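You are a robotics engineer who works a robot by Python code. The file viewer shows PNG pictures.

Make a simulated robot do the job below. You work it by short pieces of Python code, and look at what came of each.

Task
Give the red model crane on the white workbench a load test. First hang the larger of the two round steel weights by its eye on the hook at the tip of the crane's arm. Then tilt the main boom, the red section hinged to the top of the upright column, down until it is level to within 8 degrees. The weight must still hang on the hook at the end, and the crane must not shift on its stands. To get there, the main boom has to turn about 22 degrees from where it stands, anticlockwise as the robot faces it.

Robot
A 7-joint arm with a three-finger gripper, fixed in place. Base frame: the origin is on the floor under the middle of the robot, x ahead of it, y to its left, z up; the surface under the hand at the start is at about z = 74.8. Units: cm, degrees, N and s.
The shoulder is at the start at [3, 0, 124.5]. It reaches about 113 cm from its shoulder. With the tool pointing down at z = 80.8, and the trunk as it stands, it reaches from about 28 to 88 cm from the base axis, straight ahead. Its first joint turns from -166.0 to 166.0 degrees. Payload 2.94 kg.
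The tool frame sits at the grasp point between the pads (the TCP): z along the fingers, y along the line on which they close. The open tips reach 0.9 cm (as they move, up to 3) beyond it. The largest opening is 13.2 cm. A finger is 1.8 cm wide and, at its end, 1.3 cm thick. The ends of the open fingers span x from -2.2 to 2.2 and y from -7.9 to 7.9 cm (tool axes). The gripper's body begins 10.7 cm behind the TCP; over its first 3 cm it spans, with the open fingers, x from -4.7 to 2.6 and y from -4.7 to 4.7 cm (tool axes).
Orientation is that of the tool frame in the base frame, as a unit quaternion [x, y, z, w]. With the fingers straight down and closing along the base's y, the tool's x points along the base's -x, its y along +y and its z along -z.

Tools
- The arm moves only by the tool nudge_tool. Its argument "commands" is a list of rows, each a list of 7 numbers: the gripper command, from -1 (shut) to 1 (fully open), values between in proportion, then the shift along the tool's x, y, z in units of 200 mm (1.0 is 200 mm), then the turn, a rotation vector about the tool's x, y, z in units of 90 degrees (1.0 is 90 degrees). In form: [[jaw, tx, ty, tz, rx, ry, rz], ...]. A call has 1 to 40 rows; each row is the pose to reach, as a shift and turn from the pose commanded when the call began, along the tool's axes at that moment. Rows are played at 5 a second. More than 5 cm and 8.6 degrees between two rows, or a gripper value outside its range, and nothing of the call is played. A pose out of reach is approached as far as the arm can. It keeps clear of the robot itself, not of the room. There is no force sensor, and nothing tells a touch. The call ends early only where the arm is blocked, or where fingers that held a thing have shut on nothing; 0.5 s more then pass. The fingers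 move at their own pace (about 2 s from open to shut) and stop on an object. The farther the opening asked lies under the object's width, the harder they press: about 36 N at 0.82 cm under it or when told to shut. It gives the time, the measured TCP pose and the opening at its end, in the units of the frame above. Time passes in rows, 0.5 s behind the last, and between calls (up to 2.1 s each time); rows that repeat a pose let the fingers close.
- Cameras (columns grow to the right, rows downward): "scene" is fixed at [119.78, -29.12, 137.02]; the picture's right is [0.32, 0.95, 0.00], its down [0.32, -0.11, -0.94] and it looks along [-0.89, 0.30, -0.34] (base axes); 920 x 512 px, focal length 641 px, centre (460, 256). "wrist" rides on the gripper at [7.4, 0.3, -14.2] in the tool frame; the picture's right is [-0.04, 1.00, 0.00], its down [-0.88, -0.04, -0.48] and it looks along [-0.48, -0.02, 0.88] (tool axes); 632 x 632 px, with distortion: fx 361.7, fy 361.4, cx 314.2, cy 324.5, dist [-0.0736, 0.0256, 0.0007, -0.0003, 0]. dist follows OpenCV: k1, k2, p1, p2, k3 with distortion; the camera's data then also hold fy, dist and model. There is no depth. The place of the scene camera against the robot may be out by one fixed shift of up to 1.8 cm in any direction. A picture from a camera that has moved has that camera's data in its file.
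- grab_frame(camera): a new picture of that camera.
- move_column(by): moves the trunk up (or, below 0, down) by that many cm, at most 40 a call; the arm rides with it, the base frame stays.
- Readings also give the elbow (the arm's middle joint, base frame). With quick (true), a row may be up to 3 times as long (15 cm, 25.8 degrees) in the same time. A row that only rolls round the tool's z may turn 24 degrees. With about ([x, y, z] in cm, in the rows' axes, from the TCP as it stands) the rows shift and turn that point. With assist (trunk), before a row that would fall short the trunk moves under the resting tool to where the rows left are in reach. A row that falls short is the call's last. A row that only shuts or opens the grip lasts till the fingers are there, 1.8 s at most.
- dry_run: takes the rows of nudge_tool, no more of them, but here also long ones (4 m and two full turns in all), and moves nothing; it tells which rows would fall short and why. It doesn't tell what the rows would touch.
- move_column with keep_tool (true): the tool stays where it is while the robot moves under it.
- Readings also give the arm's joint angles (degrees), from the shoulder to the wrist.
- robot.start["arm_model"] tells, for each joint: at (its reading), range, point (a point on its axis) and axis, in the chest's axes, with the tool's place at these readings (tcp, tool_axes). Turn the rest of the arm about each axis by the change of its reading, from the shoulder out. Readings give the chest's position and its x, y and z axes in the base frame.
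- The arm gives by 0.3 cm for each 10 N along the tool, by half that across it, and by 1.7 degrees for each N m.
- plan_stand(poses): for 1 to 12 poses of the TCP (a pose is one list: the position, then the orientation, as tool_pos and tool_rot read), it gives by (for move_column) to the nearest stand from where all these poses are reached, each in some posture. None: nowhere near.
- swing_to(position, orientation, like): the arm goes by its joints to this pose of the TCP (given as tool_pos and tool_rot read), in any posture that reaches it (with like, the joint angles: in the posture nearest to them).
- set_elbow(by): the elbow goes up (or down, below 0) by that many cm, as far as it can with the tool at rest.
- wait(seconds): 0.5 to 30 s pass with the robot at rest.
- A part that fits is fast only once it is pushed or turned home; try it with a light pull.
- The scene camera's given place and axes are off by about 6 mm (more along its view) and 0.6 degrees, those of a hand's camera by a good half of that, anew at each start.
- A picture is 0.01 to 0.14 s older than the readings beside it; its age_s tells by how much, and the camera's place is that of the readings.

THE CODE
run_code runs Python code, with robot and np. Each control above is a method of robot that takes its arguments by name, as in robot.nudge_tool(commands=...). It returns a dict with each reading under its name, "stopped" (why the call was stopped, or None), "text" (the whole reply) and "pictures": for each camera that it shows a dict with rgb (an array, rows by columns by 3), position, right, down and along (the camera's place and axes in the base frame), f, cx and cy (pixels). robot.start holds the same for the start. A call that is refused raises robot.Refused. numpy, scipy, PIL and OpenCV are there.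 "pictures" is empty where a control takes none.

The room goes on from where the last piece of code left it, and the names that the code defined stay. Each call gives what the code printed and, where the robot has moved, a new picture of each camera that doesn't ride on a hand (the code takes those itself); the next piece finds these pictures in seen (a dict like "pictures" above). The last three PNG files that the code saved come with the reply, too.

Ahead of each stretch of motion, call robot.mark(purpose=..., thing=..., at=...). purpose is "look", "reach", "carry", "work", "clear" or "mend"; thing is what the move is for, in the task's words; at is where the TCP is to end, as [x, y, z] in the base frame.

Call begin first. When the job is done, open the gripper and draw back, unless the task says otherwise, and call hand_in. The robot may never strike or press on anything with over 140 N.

Request:
begin()

```text
The code runs in /workdir/runs/start0.
clock: 0.0
tool_pos: [58.94, -0.71, 131.19]
tool_rot: [0.0, 1.0, -0.002, -0.001]
grip_width: 13.22
joint angles: [0.8, 10.5, 6.5, 90.2, 0.0, 72.6, -0.8]
elbow: [17.36, 0.0, 166.54]
trunk travel left (down, up): [-30.8, 23.2]
chest position: [0.5, 0.03, 124.32]
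chest axes: [[1.0, 0.0002, -0.0043], [-0.0002, 1.0, -0.0009], [0.0043, 0.0009, 1.0]]
at 0 s; pictures: scene
```

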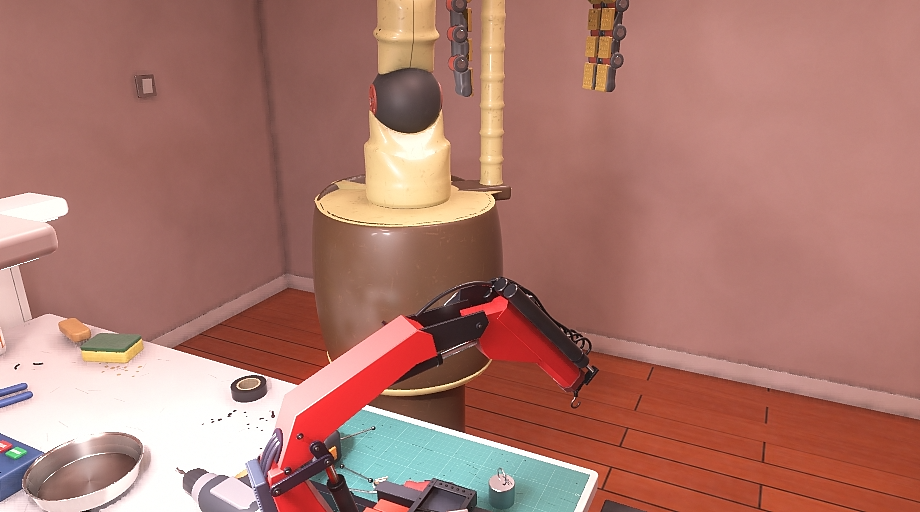

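```python
from PIL import Image
import cv2
print(robot.start.keys())
print(robot.start['arm_model'])
a=robot.grab_frame(camera='scene'); b=robot.grab_frame(camera='wrist')
print(a['text']); print(b['text'])
S0=a['pictures']['scene']; W0=b['pictures']['wrist']
for p in (S0,W0): print({k:v for k,v in p.items() if k!='rgb'})
Image.fromarray(S0['rgb']).crop((230,240,690,512)).resize((1610,952),Image.LANCZOS).save('s0.png')
Image.fromarray(W0['rgb']).resize((1264,1264),Image.LANCZOS).save('w0.png')
```

```text
dict_keys(['stopped', 'text', 'clock', 'tool_pos', 'tool_rot', 'grip_width', 'joint angles', 'elbow', 'trunk travel left (down, up)', 'chest position', 'chest axes', 'pictures', 'arm_model'])
{'at': [0.78, 10.5, 6.48, 90.22, 0.0, 72.62, -0.8], 'range': [[-164.0, 164.0], [-84.0, 118.0], [-26.0, 95.0], [2.0, 147.0], [-164.0, 164.0], [-115.0, 115.0], [-172.0, 172.0]], 'point': [[2.55, -0.1, -17.68], [2.47, -0.11, 0.12], [6.45, -0.19, 22.12], [16.86, -0.35, 42.34], [30.71, -0.54, 42.46], [57.56, -0.9, 34.28], [57.61, -0.89, 27.28]], 'axis': [[0.0043, 0.0009, -1.0], [0.0136, 0.9999, 0.001], [0.0136, 0.9999, 0.001], [0.0136, 0.9999, 0.001], [0.9565, -0.0128, -0.2916], [0.0136, 0.9999, 0.001], [0.0075, 0.0009, -1.0]], 'slides': [False, False, False, False, False, False, False], 'tcp': [57.76, -0.87, 7.48], 'tool_axes': [[-1.0, -0.0003, -0.0075], [-0.0003, 1.0, 0.0009], [0.0075, 0.0009, -1.0]]}
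taken
taken
{'position': array([119.78, -29.12, 137.02]), 'right': array([0.3197, 0.9475, 0.    ]), 'down': array([ 0.323 , -0.109 , -0.9401]), 'along': array([-0.8907,  0.3006, -0.3409]), 'f': 641.4, 'cx': 460.0, 'cy': 256.0, 'age_s': 0.098}
{'position': array([ 51.38,  -0.22, 145.46]), 'right': array([ 4.43e-02,  9.99e-01, -8.00e-04]), 'down': array([ 0.8794, -0.0387,  0.4745]), 'along': array([ 0.474 , -0.0217, -0.8802]), 'f': 361.7, 'cx': 314.2, 'cy': 324.5, 'fy': 361.4, 'dist': array([-0.0736,  0.0256,  0.0007, -0.0003,  0.    ]), 'model': 'radial', 'age_s': 0.114}
at 0 s; pictures: s0.png, w0.png
```

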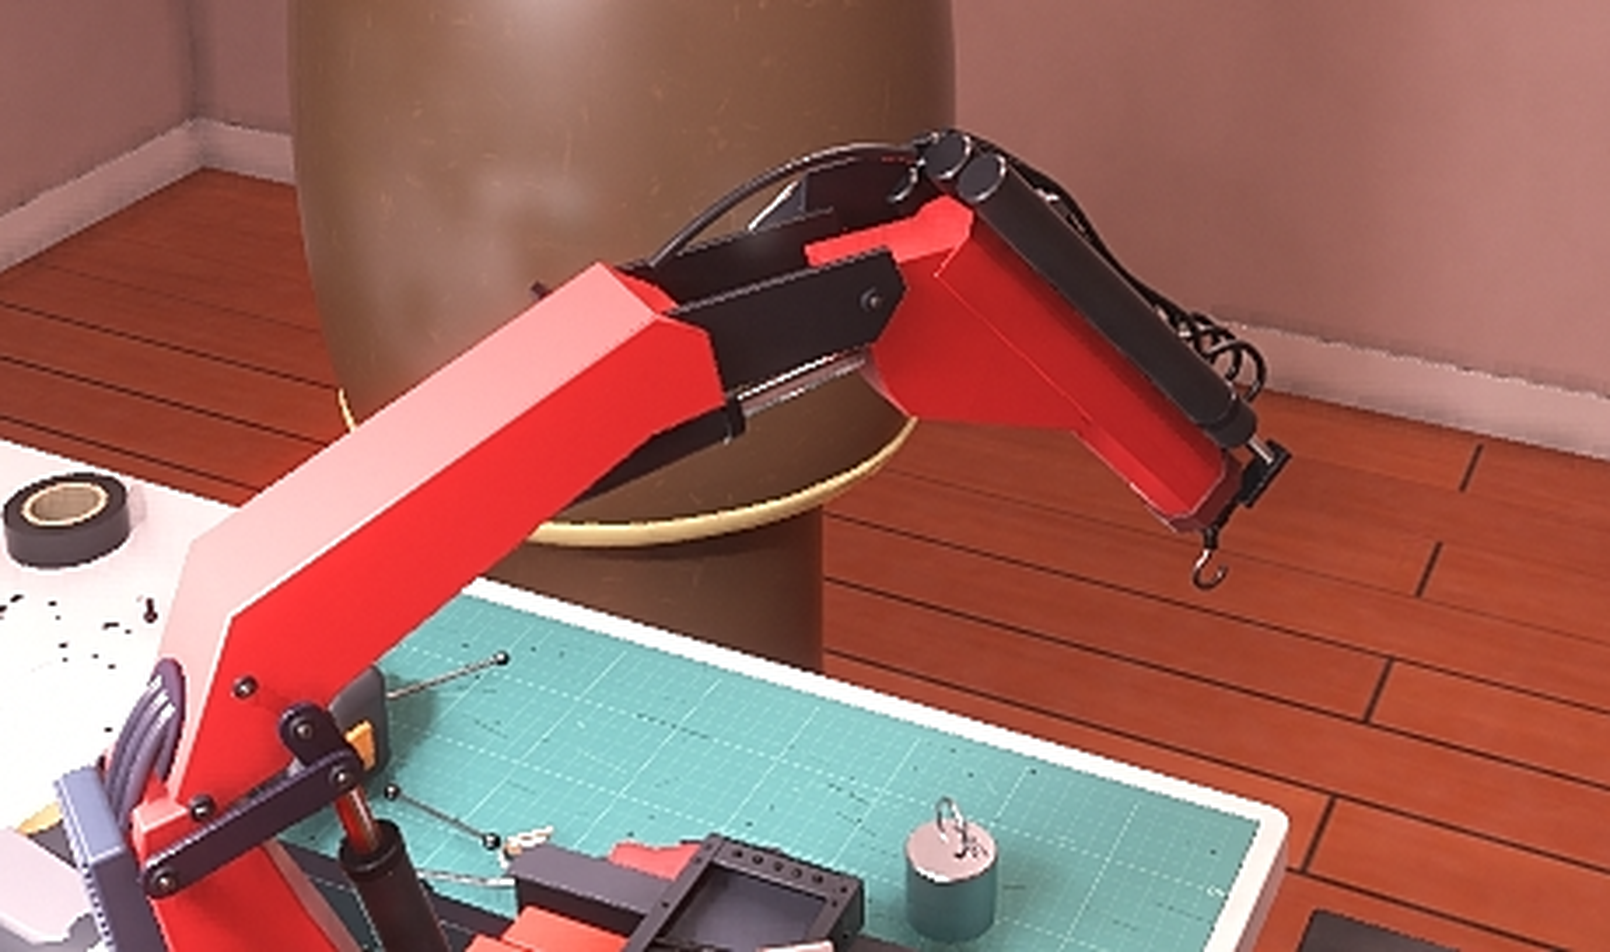

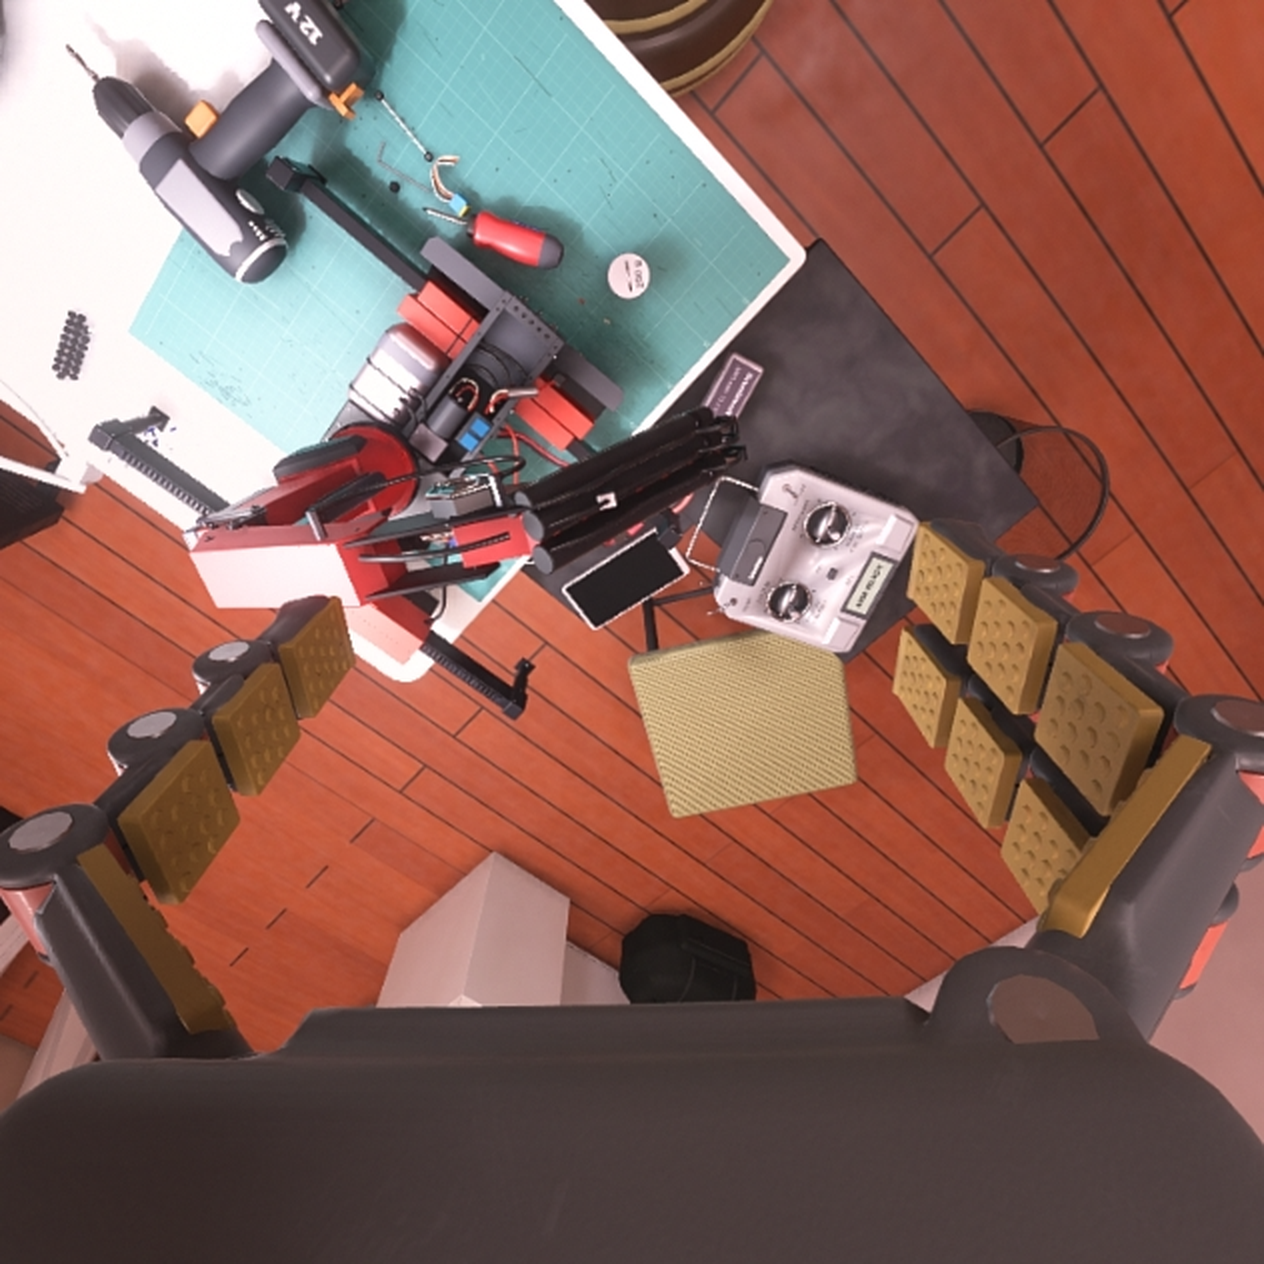

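```python
def crop(P,box,s,name):
    im=Image.fromarray(P['rgb']).crop(box); im=im.resize((int(im.width*s),int(im.height*s)),Image.LANCZOS); im.save(name)
crop(W0,(180,60,420,300),5.5,'a.png')
crop(W0,(20,150,300,400),5,'b.png')
crop(S0,(320,410,620,512),5,'c.png')
```

```text
at 0 s; pictures: a.png, b.png, c.png
```

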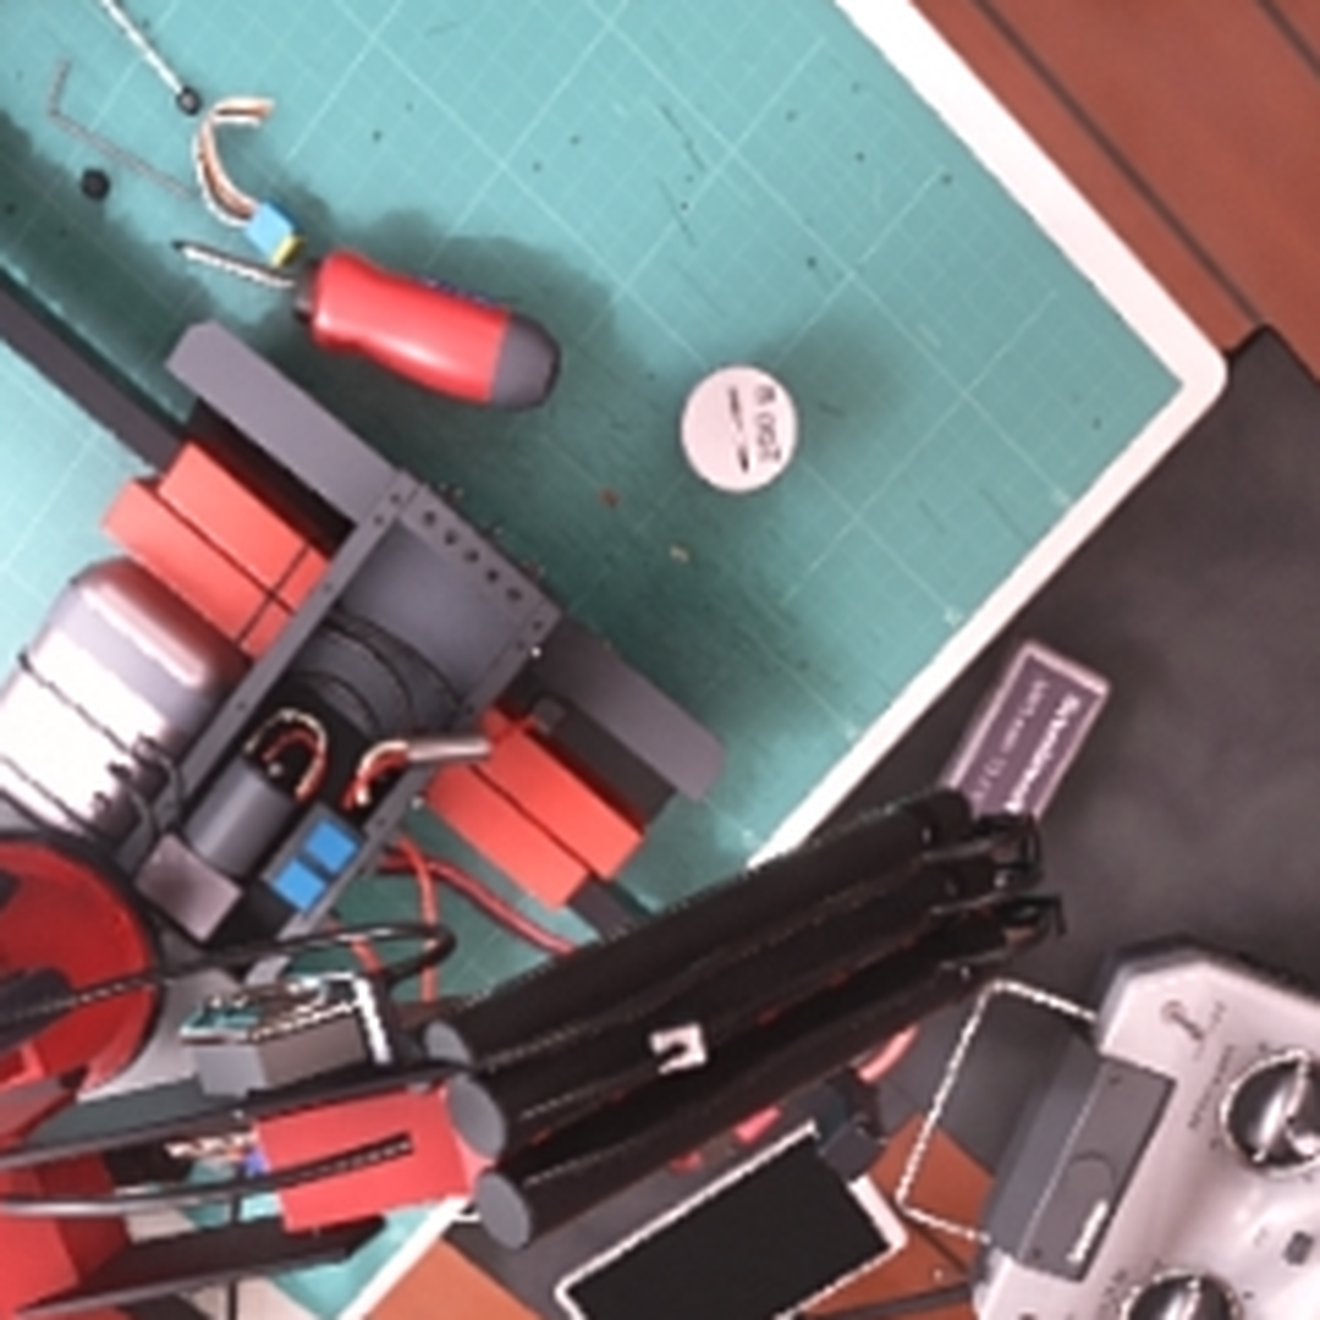

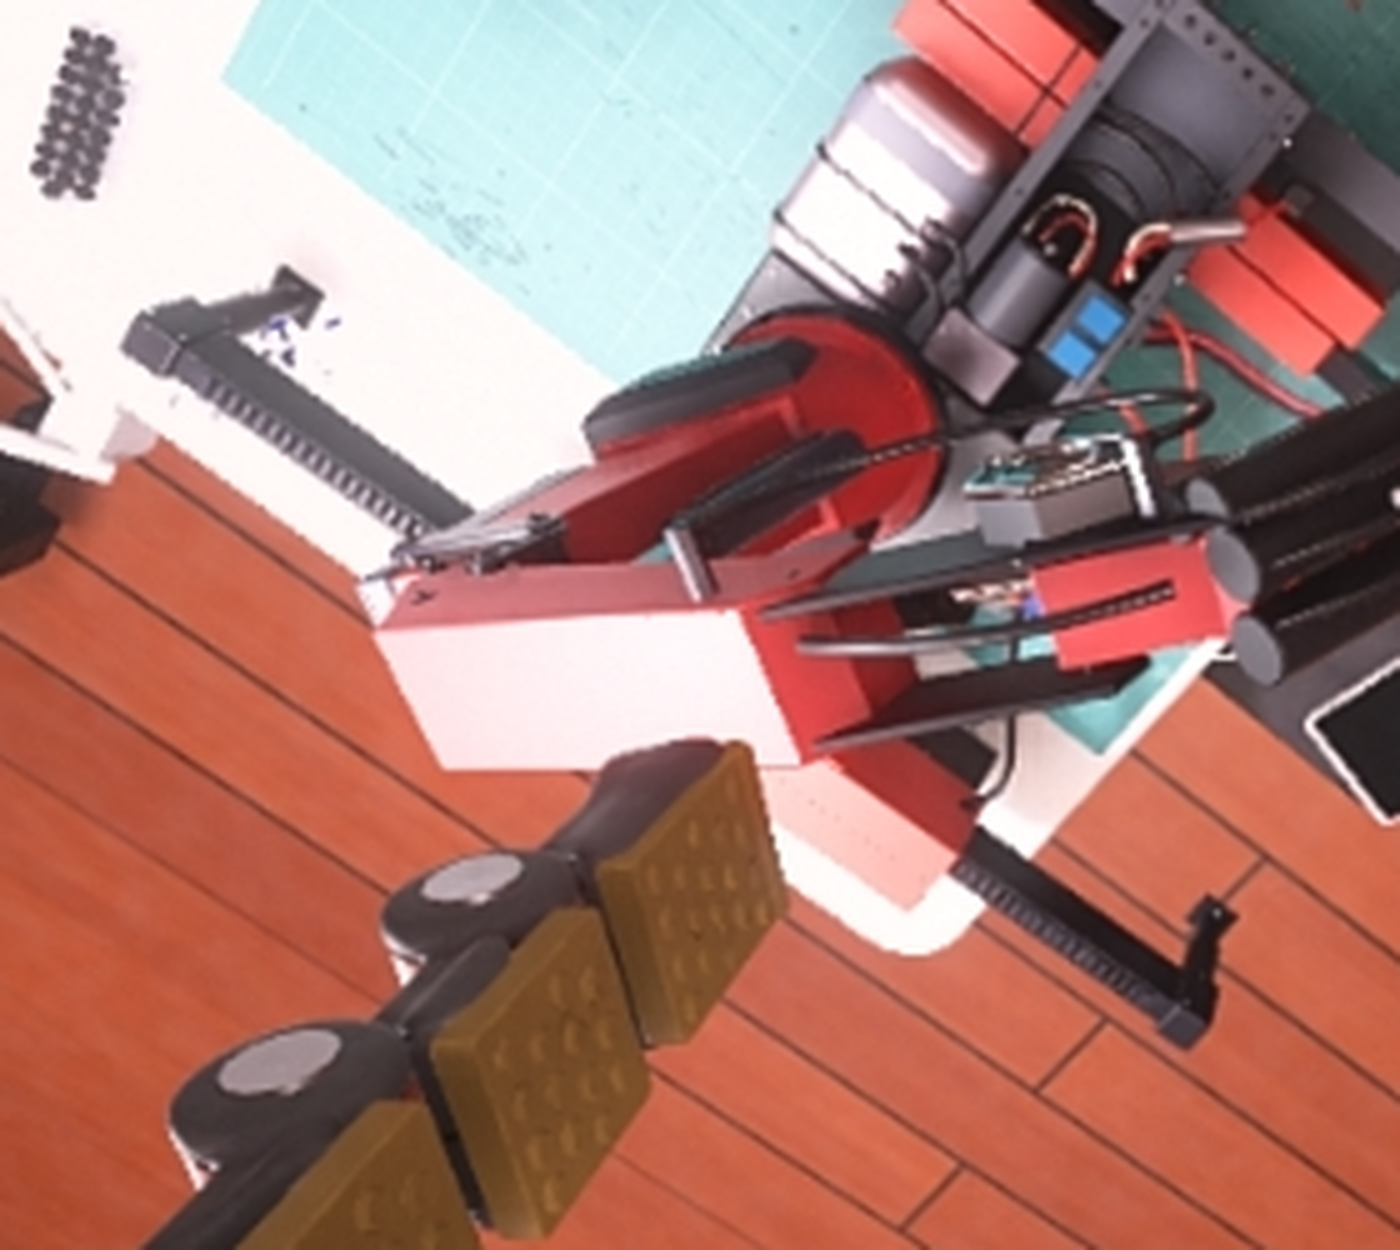

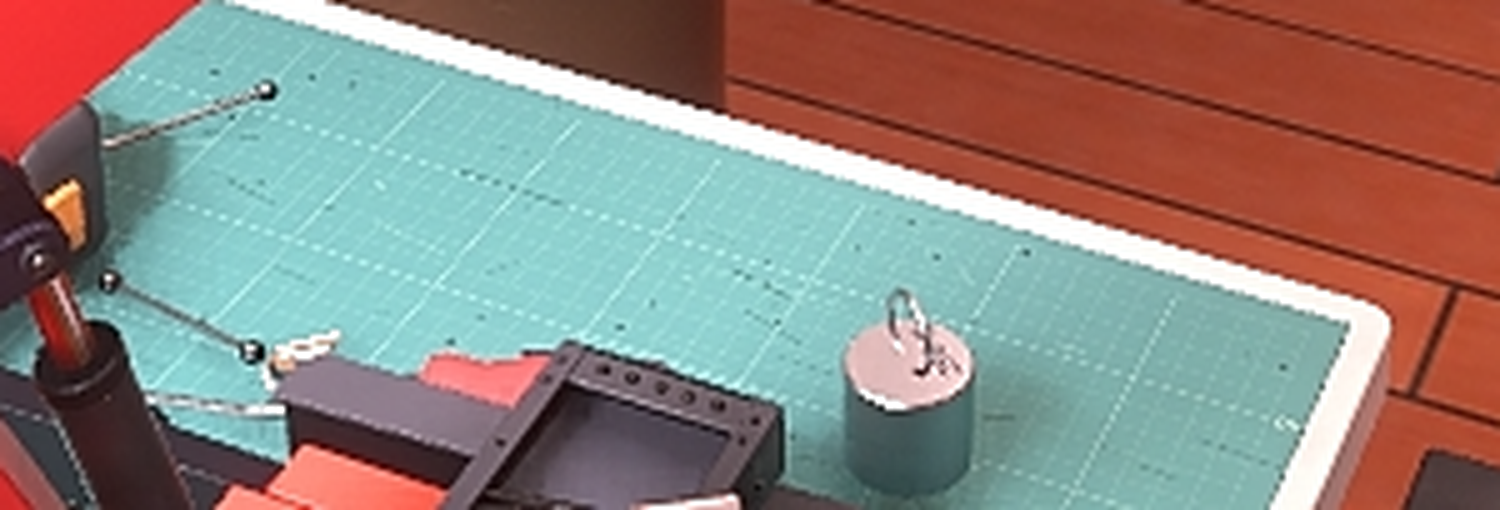

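```python
crop(S0,(0,290,330,512),4.5,'a.png')
crop(W0,(0,0,260,200),5.5,'b.png')
crop(W0,(250,110,560,420),4.2,'c.png')
from scipy.spatial.transform import Rotation as Rot
def ray(P,u,v):
    if 'dist' in P:
        K=np.array([[P['f'],0,P['cx']],[0,P['fy'],P['cy']],[0,0,1]])
        x,y=cv2.undistortPoints(np.array([[[u,v]]],float),K,np.array(P['dist'],float))[0,0]
    else: x,y=(u-P['cx'])/P['f'],(v-P['cy'])/P['f']
    d=x*P['right']+y*P['down']+P['along']
    return np.array(P['position'],float),d/np.linalg.norm(d)
def proj(P,X):
    X=np.atleast_2d(X)-P['position']
    x=X@P['right']/(X@P['along']); y=X@P['down']/(X@P['along'])
    if 'dist' in P:
        k1,k2,p1,p2,k3=P['dist']; r2=x*x+y*y; f=1+k1*r2+k2*r2*r2
        x,y=x*f+2*p1*x*y+p2*(r2+2*x*x), y*f+p1*(r2+2*y*y)+2*p2*x*y
    return np.c_[P['cx']+P['f']*x,P['cy']+P.get('fy',P['f'])*y]
def tri(*obs):
    A=np.zeros((3,3));b=np.zeros(3);rs=[ray(*o) for o in obs]
    for o,d in rs:
        M=np.eye(3)-np.outer(d,d);A+=M;b+=M@o
    X=np.linalg.solve(A,b)
    return X.round(2),[round(float(np.linalg.norm(np.cross(X-o,d))),2) for o,d in rs]
def onz(P,u,v,z):
    o,d=ray(P,u,v);return (o+d*(z-o[2])/d[2]).round(2)
print('weight top',tri((S0,320+910/5,410+365/5),(W0,180+739/5.5,60+428/5.5)))
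print('mat corner',tri((S0,320+1350/5,410+322/5),(W0,180+1183/5.5,60+382/5.5)))
print('boom top far corner(scene side)',tri((S0,230+655/3.5,240+315/3.5),(W0,20+803/5,150+763/5)))
print('boom top far corner(robot side)',tri((S0,230+600/3.5,240+263/3.5),(W0,20+738/5,150+610/5)))
print('boom top near corner(scene side)',tri((S0,230+232/3.5,240+615/3.5),(W0,20+445/5,150+768/5)))
print('boom top near corner(robot side)',tri((S0,230+190/3.5,240+545/3.5),(W0,20+378/5,150+632/5)))
print('cyl end',tri((S0,230+985/3.5,240+178/3.5),(W0,20+1258/5,150+650/5)))
o,d=ray(S0,575,403)
for t in range(55,80,3): print((o+d*t).round(1),proj(W0,o+d*t).round())
```

```text
weight top (array([52.07, -0.18, 76.68]), [0.1, 0.1])
mat corner (array([51.3 , 14.27, 73.82]), [0.16, 0.16])
boom top far corner(scene side) (array([ 67.13, -15.56, 109.96]), [0.03, 0.03])
boom top far corner(robot side) (array([ 63.55, -16.19, 109.99]), [0.05, 0.05])
boom top near corner(scene side) (array([ 69.27, -27.3 , 104.44]), [0.03, 0.03])
boom top near corner(robot side) (array([ 65.56, -28.  , 104.36]), [0.11, 0.11])
cyl end (array([ 64.47,  -5.02, 111.45]), [0.09, 0.09])
[ 79.7  -5.6 107.6] [[283. 380.]]
[ 77.5  -4.3 106. ] [[292. 358.]]
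[ 75.3  -3.  104.4] [[301. 337.]]
[ 73.1  -1.7 102.8] [[310. 317.]]
[ 70.9  -0.5 101.2] [[319. 296.]]
[68.7  0.8 99.6] [[328. 276.]]
[66.6  2.1 98. ] [[337. 256.]]
[64.4  3.4 96.4] [[345. 237.]]
[62.2  4.7 94.8] [[353. 218.]]
at 0 s; pictures: a.png, b.png, c.png
```

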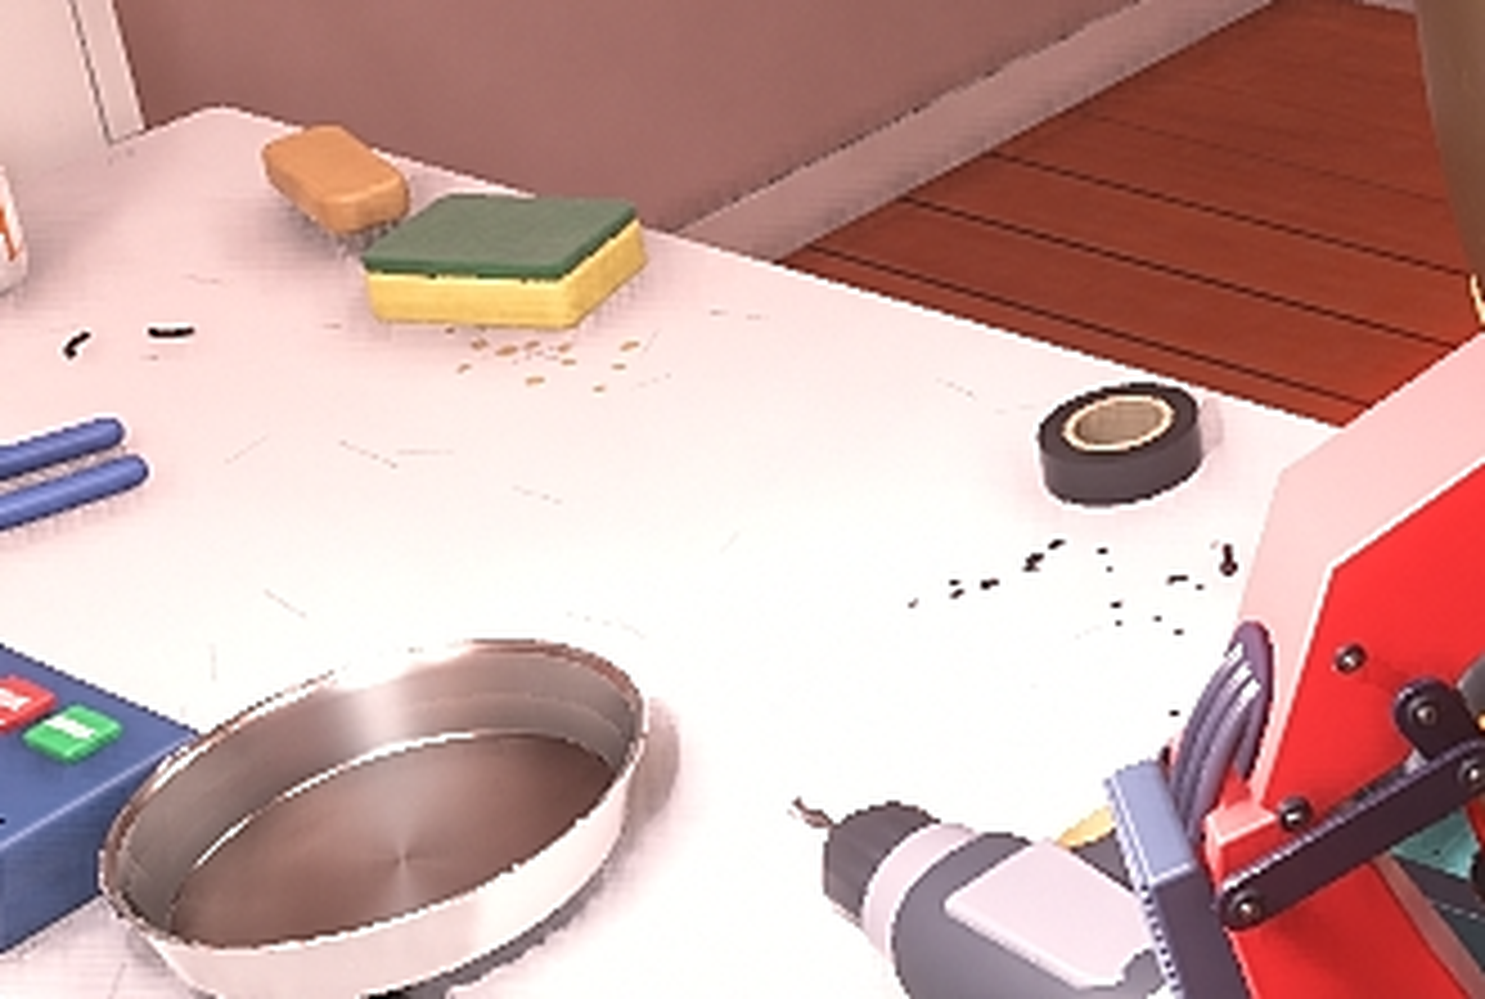

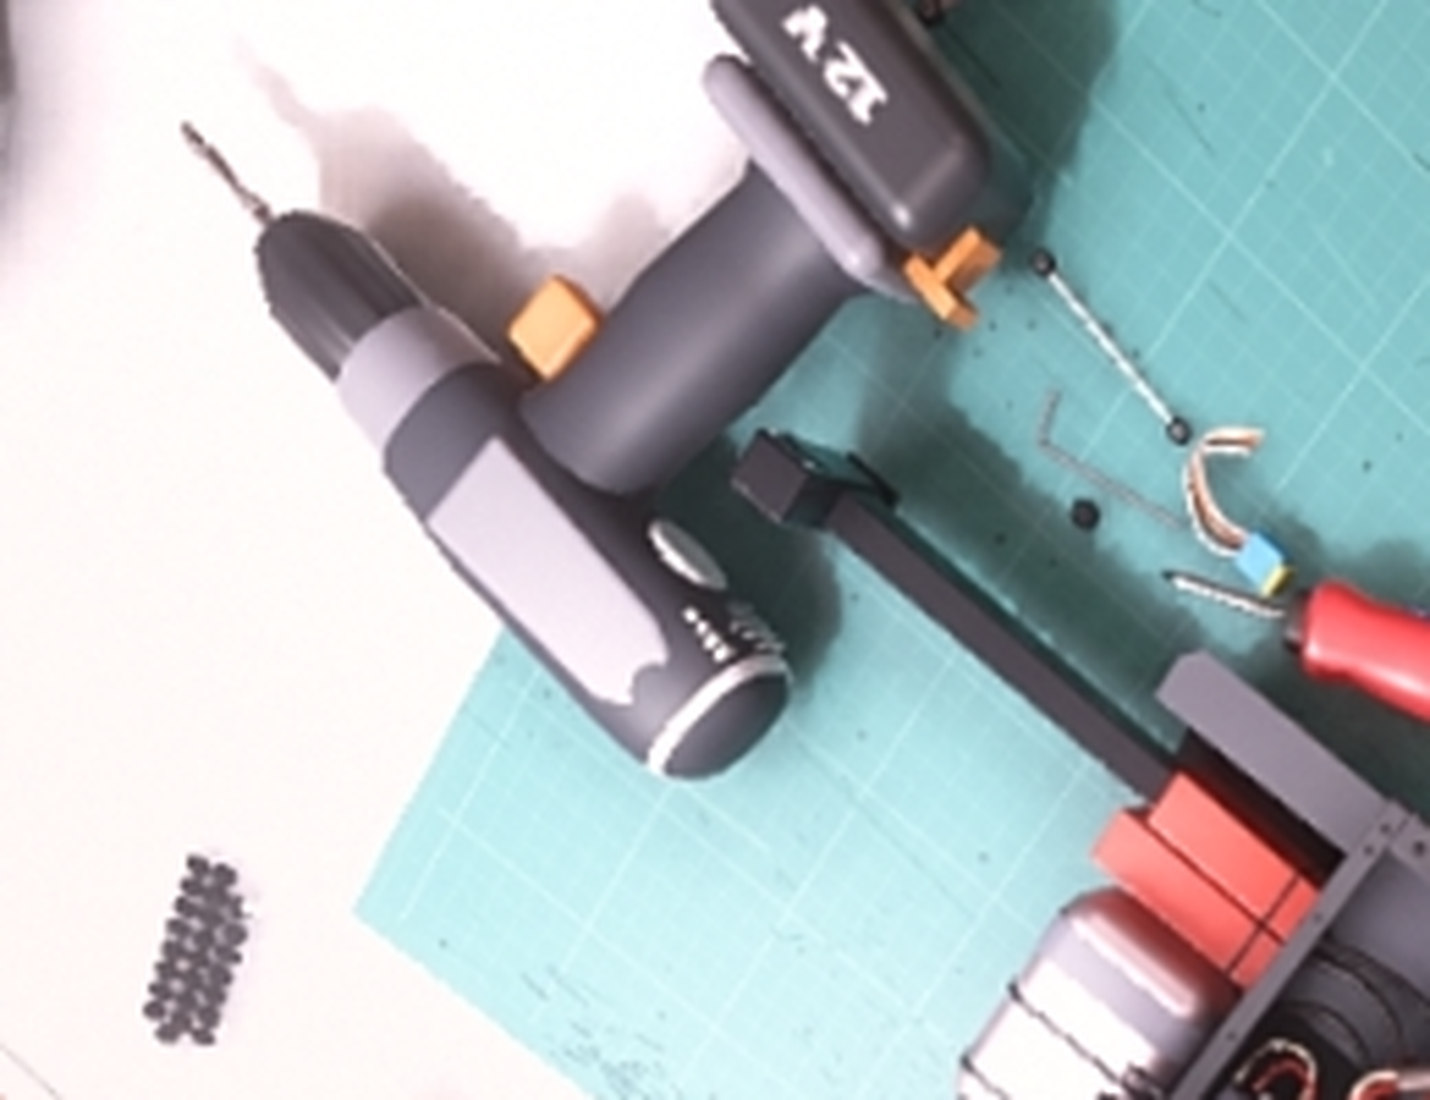

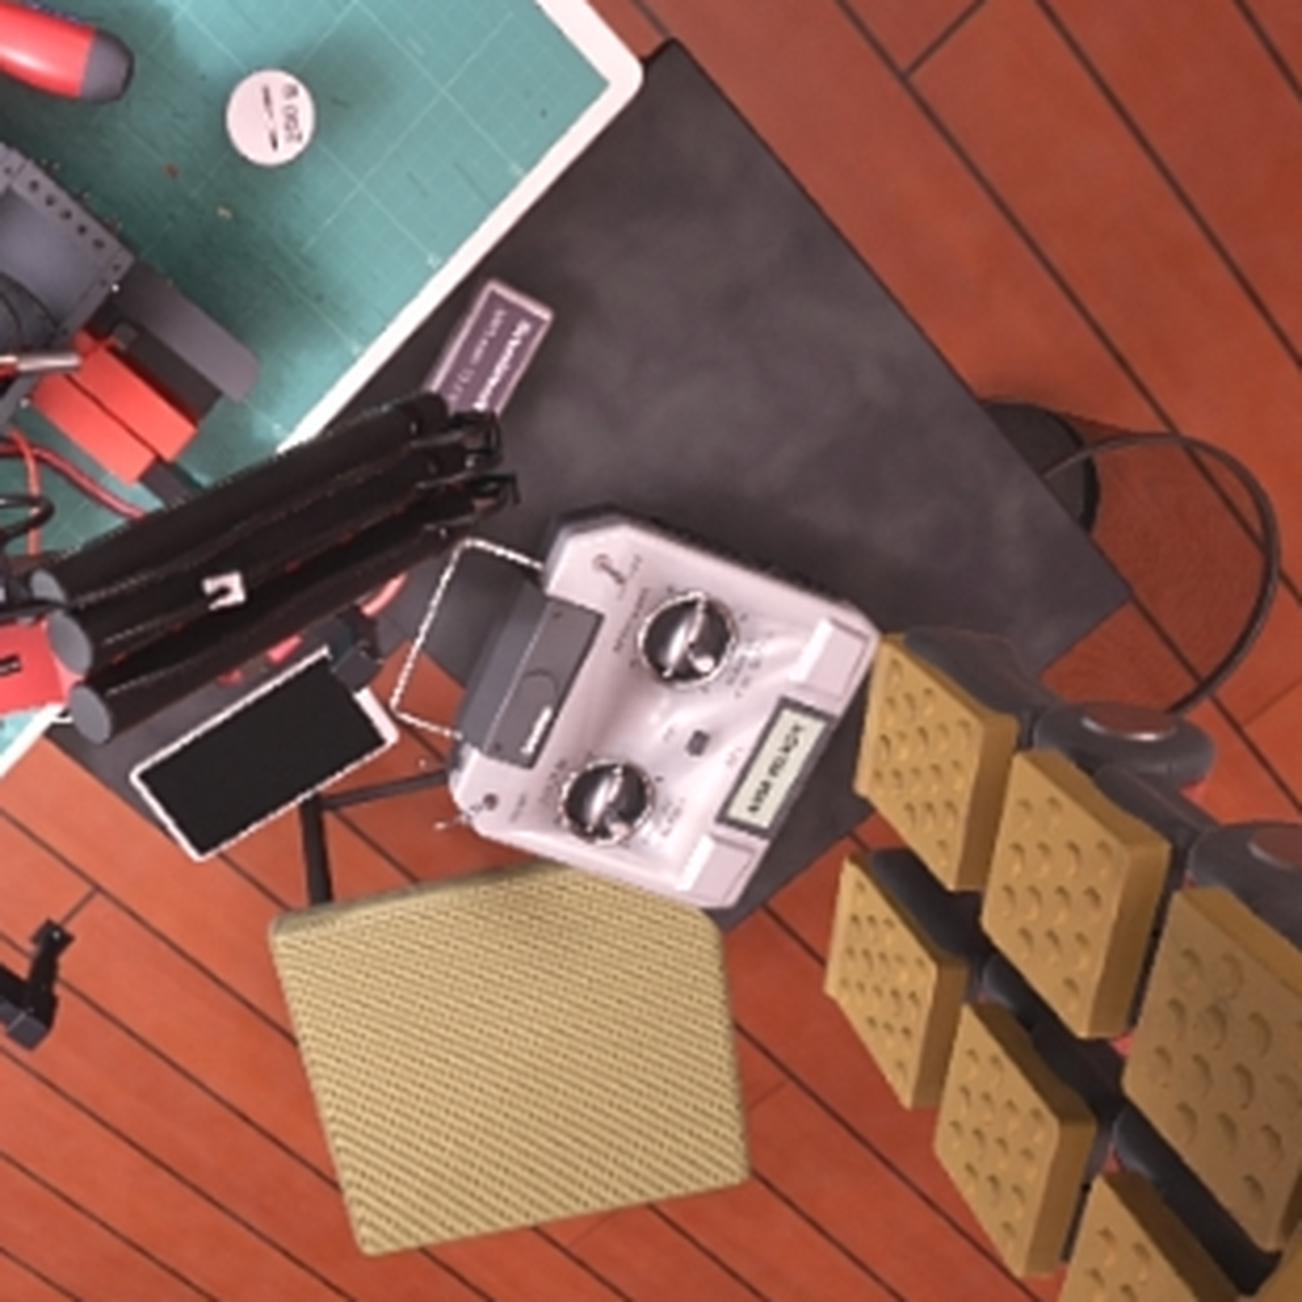

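```python
def gridcrop(P,box,s,name,step=10,pts=None):
    from PIL import ImageDraw
    im=Image.fromarray(P['rgb']).crop(box); im=im.resize((int(im.width*s),int(im.height*s)),Image.BICUBIC)
    d=ImageDraw.Draw(im)
    for u in range((box[0]//step+1)*step,box[2],step):
        x=(u-box[0]+.5)*s; d.line([x,0,x,12],fill=(255,255,0)); d.text((x+2,12),str(u),fill=(255,255,0))
        for v in range((box[1]//step+1)*step,box[3],step):
            y=(v-box[1]+.5)*s; d.ellipse([x-1,y-1,x+1,y+1],fill=(255,255,0))
    for v in range((box[1]//step+1)*step,box[3],step):
        y=(v-box[1]+.5)*s; d.line([0,y,12,y],fill=(255,255,0)); d.text((14,y-5),str(v),fill=(255,255,0))
    if pts is not None:
        for u,v in pts:
            x=(u-box[0]+.5)*s;y=(v-box[1]+.5)*s; d.ellipse([x-2,y-2,x+2,y+2],fill=(0,255,0))
    im.save(name)
gridcrop(S0,(545,350,615,420),16,'a.png')
gridcrop(S0,(475,460,530,512),20,'b.png')
gridcrop(W0,(296,120,334,156),28,'c.png')
U=np.array([-0.172,0.985,0]);N=np.array([0.985,0.172,0]);P0=np.array([65.35,-15.9,110])
def onplane(P,u,v,p0,n):
    o,d=ray(P,u,v);return (o+d*((p0-o)@n)/(d@n)).round(2)
for nm,uv in dict(hookbot=(575,407),hooktop=(576,394),tipblack=(598,371),hose=(591,345)).items(): print(nm,onplane(S0,*uv,P0,N))
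for nm,uv in dict(p1=(300,436),p2=(287.5,470.5),p3=(316.6,449),p4=(276,491)).items(): print(nm,onplane(S0,*uv,P0+2*N,N))
for uv in [(0,0),(150,0),(285,0),(402,128),(318,215),(205,340),(310,197),(281,127)]: print(uv,onz(W0,*uv,74.8))
```

```text
hookbot [61.7   4.99 93.9 ]
hooktop [61.7   5.   95.69]
tipblack [61.16  8.09 97.93]
hose [ 61.4    6.7  101.77]
p1 [ 69.35 -27.19 102.36]
p2 [ 69.59 -28.58  99.16]
p3 [ 69.12 -25.84 100.48]
p4 [ 69.8  -29.76  97.38]
(0, 0) [ 30.11 -48.03  74.8 ]
(150, 0) [ 31.16 -24.82  74.8 ]
(285, 0) [32.29 -3.92 74.8 ]
(402, 128) [51.04 15.13 74.8 ]
(318, 215) [65.59 -0.17 74.8 ]
(205, 340) [ 92.36 -27.1   74.8 ]
(310, 197) [62.17 -1.54 74.8 ]
(281, 127) [50.05 -6.   74.8 ]
at 0 s; pictures: a.png, b.png, c.png
```

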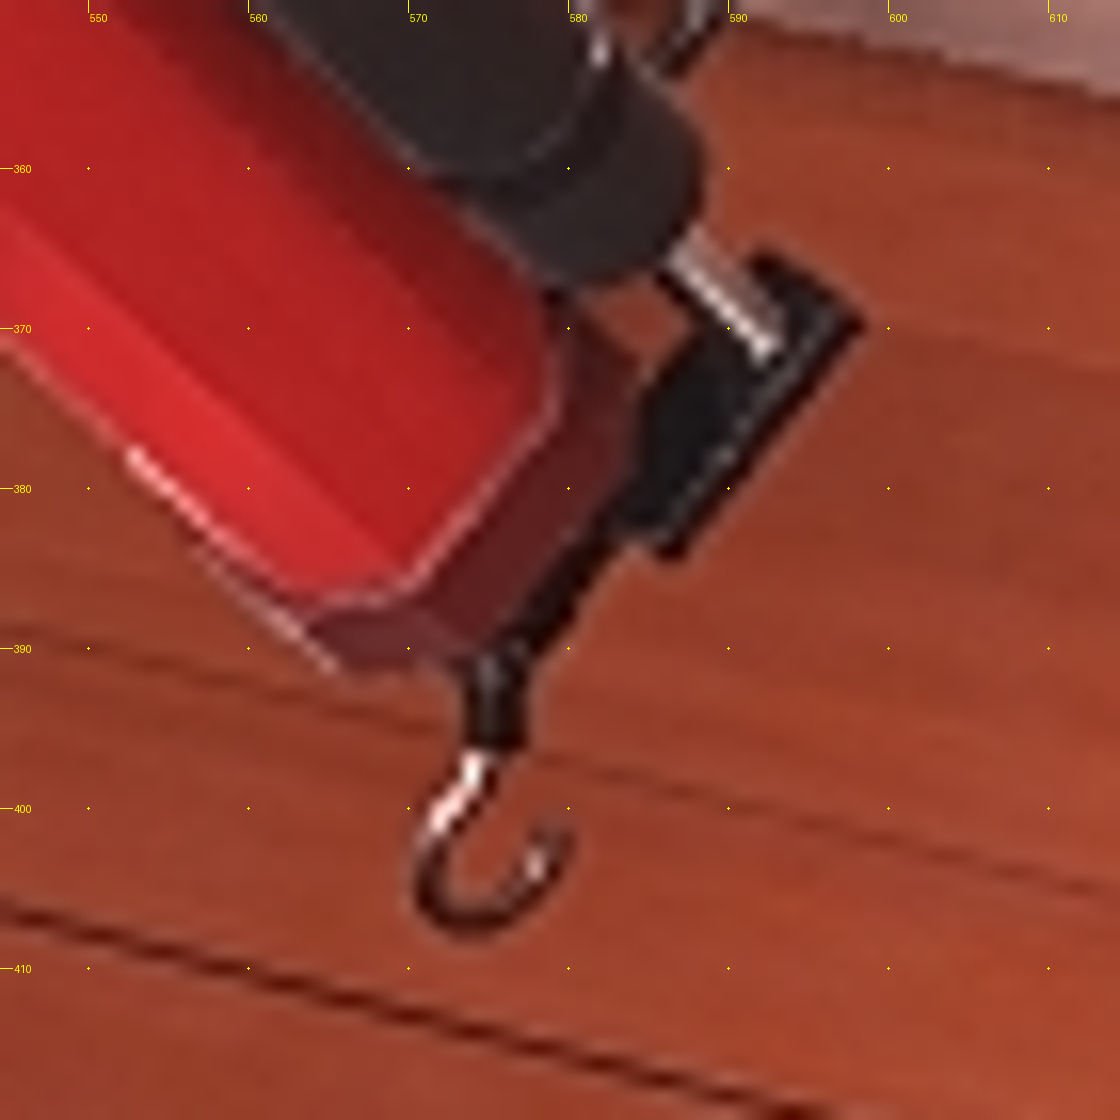

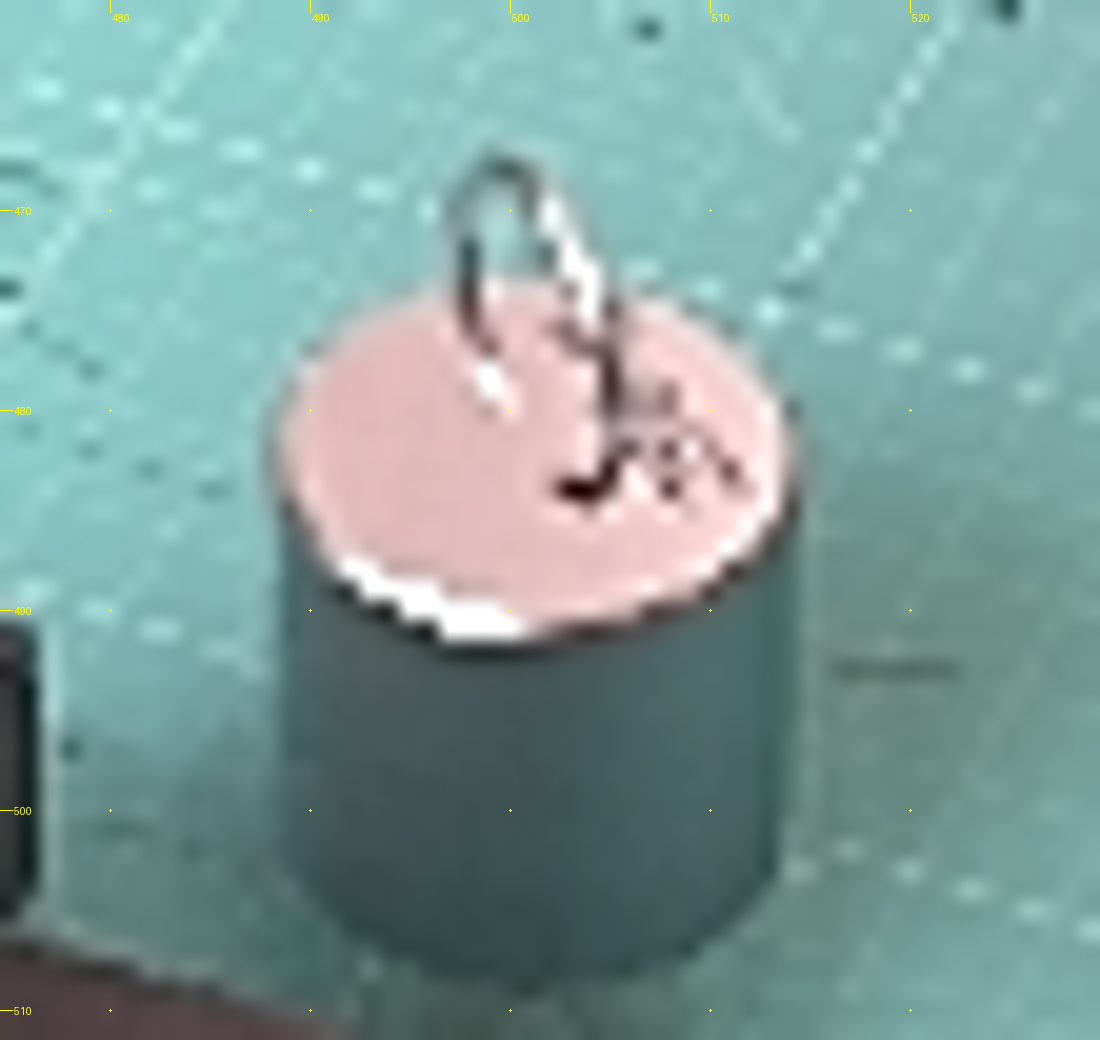

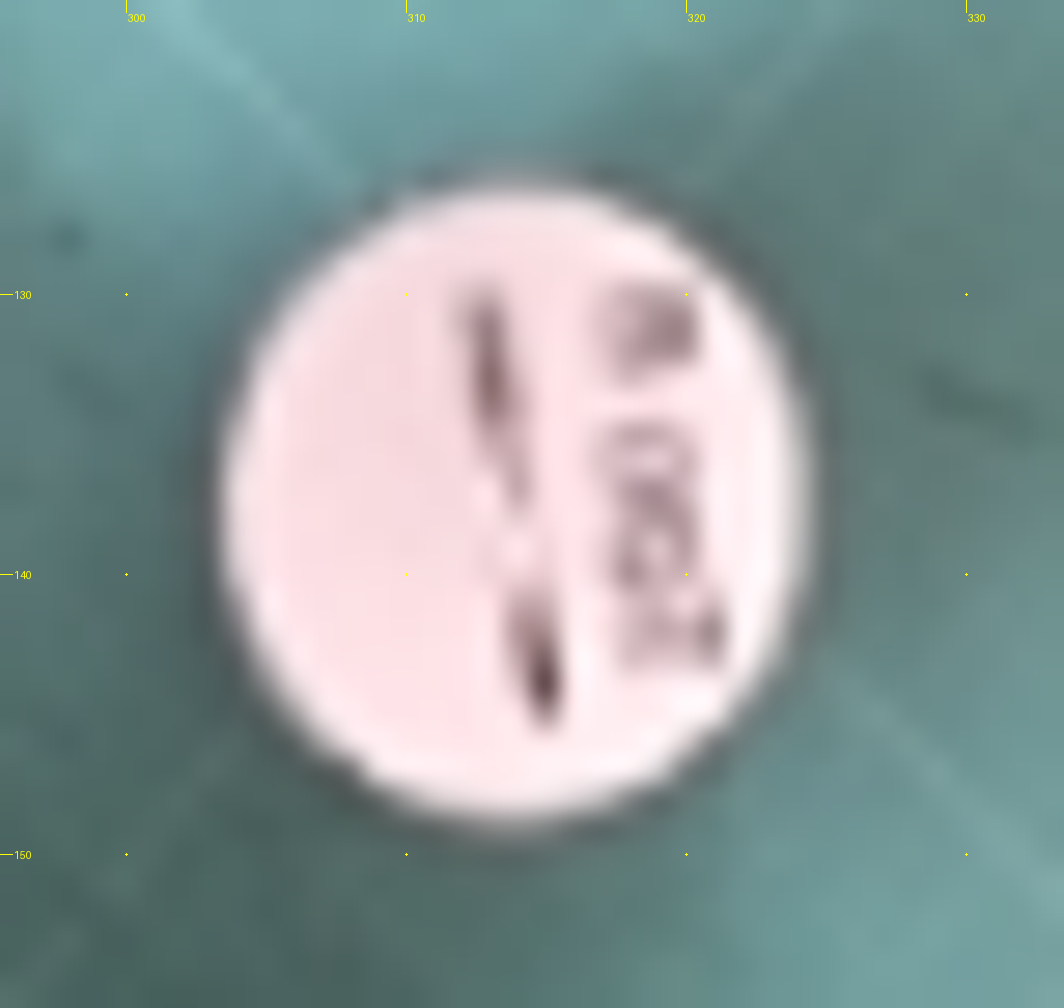

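```python
from scipy.spatial.transform import Slerp
from scipy.interpolate import CubicSpline, PchipInterpolator
e1,e2=onz(W0,312.7,130,79.3),onz(W0,315,145,79.3);print(e1,e2,np.degrees(np.arctan2(*(e2-e1)[1::-1])))
def ori(az,p):
    h=np.array([np.cos(np.radians(az)),np.sin(np.radians(az)),0]);c,s=np.cos(np.radians(p)),np.sin(np.radians(p))
    z=c*h-s*np.array([0,0,1.]);x=s*h+c*np.array([0,0,1.])
    return Rot.from_matrix(np.c_[x,np.cross(z,x),z])
CMD=dict(p=np.array(robot.start['tool_pos'],float),R=Rot.from_quat(robot.start['tool_rot']),j=1.0)
def jaw(w): return float(np.clip(w/13.2*2-1,-1,1))
def rows_of(poses):
    out=[]
    for p,R,j in poses:
        out.append([float(j),*(CMD['R'].inv().apply(p-CMD['p'])/20),*((CMD['R'].inv()*R).as_rotvec(degrees=True)/90)])
    return [[float(x) for x in r] for r in out]
def ease(t): return t*t*(3-2*t)
def path(ctrl,R=None,j=None,n=10,jspan=(0,1),rspan=(0,1)):
    # Bezier from the commanded pose through control points
    C=[CMD['p']]+[np.array(c,float) for c in ctrl];R=CMD['R'] if R is None else R;j=CMD['j'] if j is None else j
    sl=Slerp([0,1],Rot.concatenate([CMD['R'],R]));out=[]
    for i in range(1,n+1):
        s=ease(i/n);Q=list(C)
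        while len(Q)>1: Q=[a*(1-s)+b*s for a,b in zip(Q,Q[1:])]
        sj=np.clip((s-jspan[0])/(jspan[1]-jspan[0]),0,1);sr=np.clip((s-rspan[0])/(rspan[1]-rspan[0]),0,1)
        out.append((Q[0],sl(sr),CMD['j']+(j-CMD['j'])*sj))
    return out
def steps(poses):
    P=[(CMD['p'],CMD['R'],0)]+poses
    return max(np.linalg.norm(a[0]-b[0]) for a,b in zip(P,P[1:])),max(np.degrees((a[1].inv()*b[1]).magnitude()) for a,b in zip(P,P[1:]))
def go(poses,**k):
    r=robot.nudge_tool(commands=rows_of(poses),**k)
    CMD['p'],CMD['R'],CMD['j']=poses[-1]
    print(r['text']);print('stopped',r['stopped'],'err',(np.array(r['tool_pos'])-CMD['p']).round(2),(Rot.from_quat(r['tool_rot'])*CMD['R'].inv()).as_rotvec(degrees=True).round(2))
    return r
pl=path([(52,14,124),(49.5,14,94)],ori(-82,20),jaw(8),n=22)
print(steps(pl))
print(robot.dry_run(commands=rows_of(pl))['text'])
print(robot.dry_run(commands=rows_of(pl+[(np.array([51.8,1.5,78.3]),ori(-82,20),0)]))['text'])
print(robot.dry_run(commands=rows_of(pl+[(np.array([51.8,1.5,78.3]),ori(-82,20),0),(np.array([61,9,93.5]),ori(-80,20),0)]))['text'])
```

```text
[50.82 -0.48 79.3 ] [53.11 -0.21 79.3 ] 6.724353093109647
(np.float64(3.008266302955412), np.float64(7.806801001790181))
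every row is in reach
every row is in reach
every row is in reach
at 0 s; pictures: scene
```

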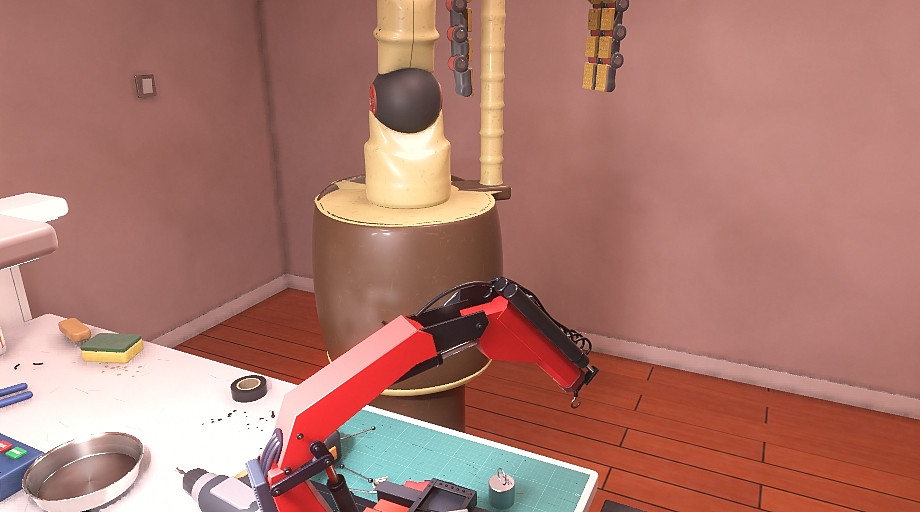

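```python
robot.mark(purpose='reach',thing='the larger steel weight',at=[49.5,14,94])
r=go(pl)
def grab():
    return robot.grab_frame(camera='scene')['pictures']['scene'],robot.grab_frame(camera='wrist')['pictures']['wrist']
S1,W1=grab();r1=r
crop(W1,(0,0,632,632),2.2,'a.png')
```

```text
clock: 5.7
tool_pos: [49.16, 14.08, 94.2]
tool_rot: [0.619, -0.54, 0.43, 0.374]
grip_width: 7.96
joint angles: [-42.4, 48.9, 24.7, 86.9, -51.4, 81.0, -15.8]
elbow: [32.15, 26.62, 141.41]
joints allow a turn about the tool's z of: [190.0, -150.0]
trunk travel left (down, up): [-30.8, 23.2]
chest position: [0.6, 0.53, 124.31]
chest axes: [[1.0, 0.0, -0.0044], [0.0, 1.0, -0.0041], [0.0044, 0.0041, 1.0]]
stopped None err [-0.34  0.08  0.2 ] [ 0.5  -0.01 -0.15]
at 6 s; pictures: scene, a.png
```

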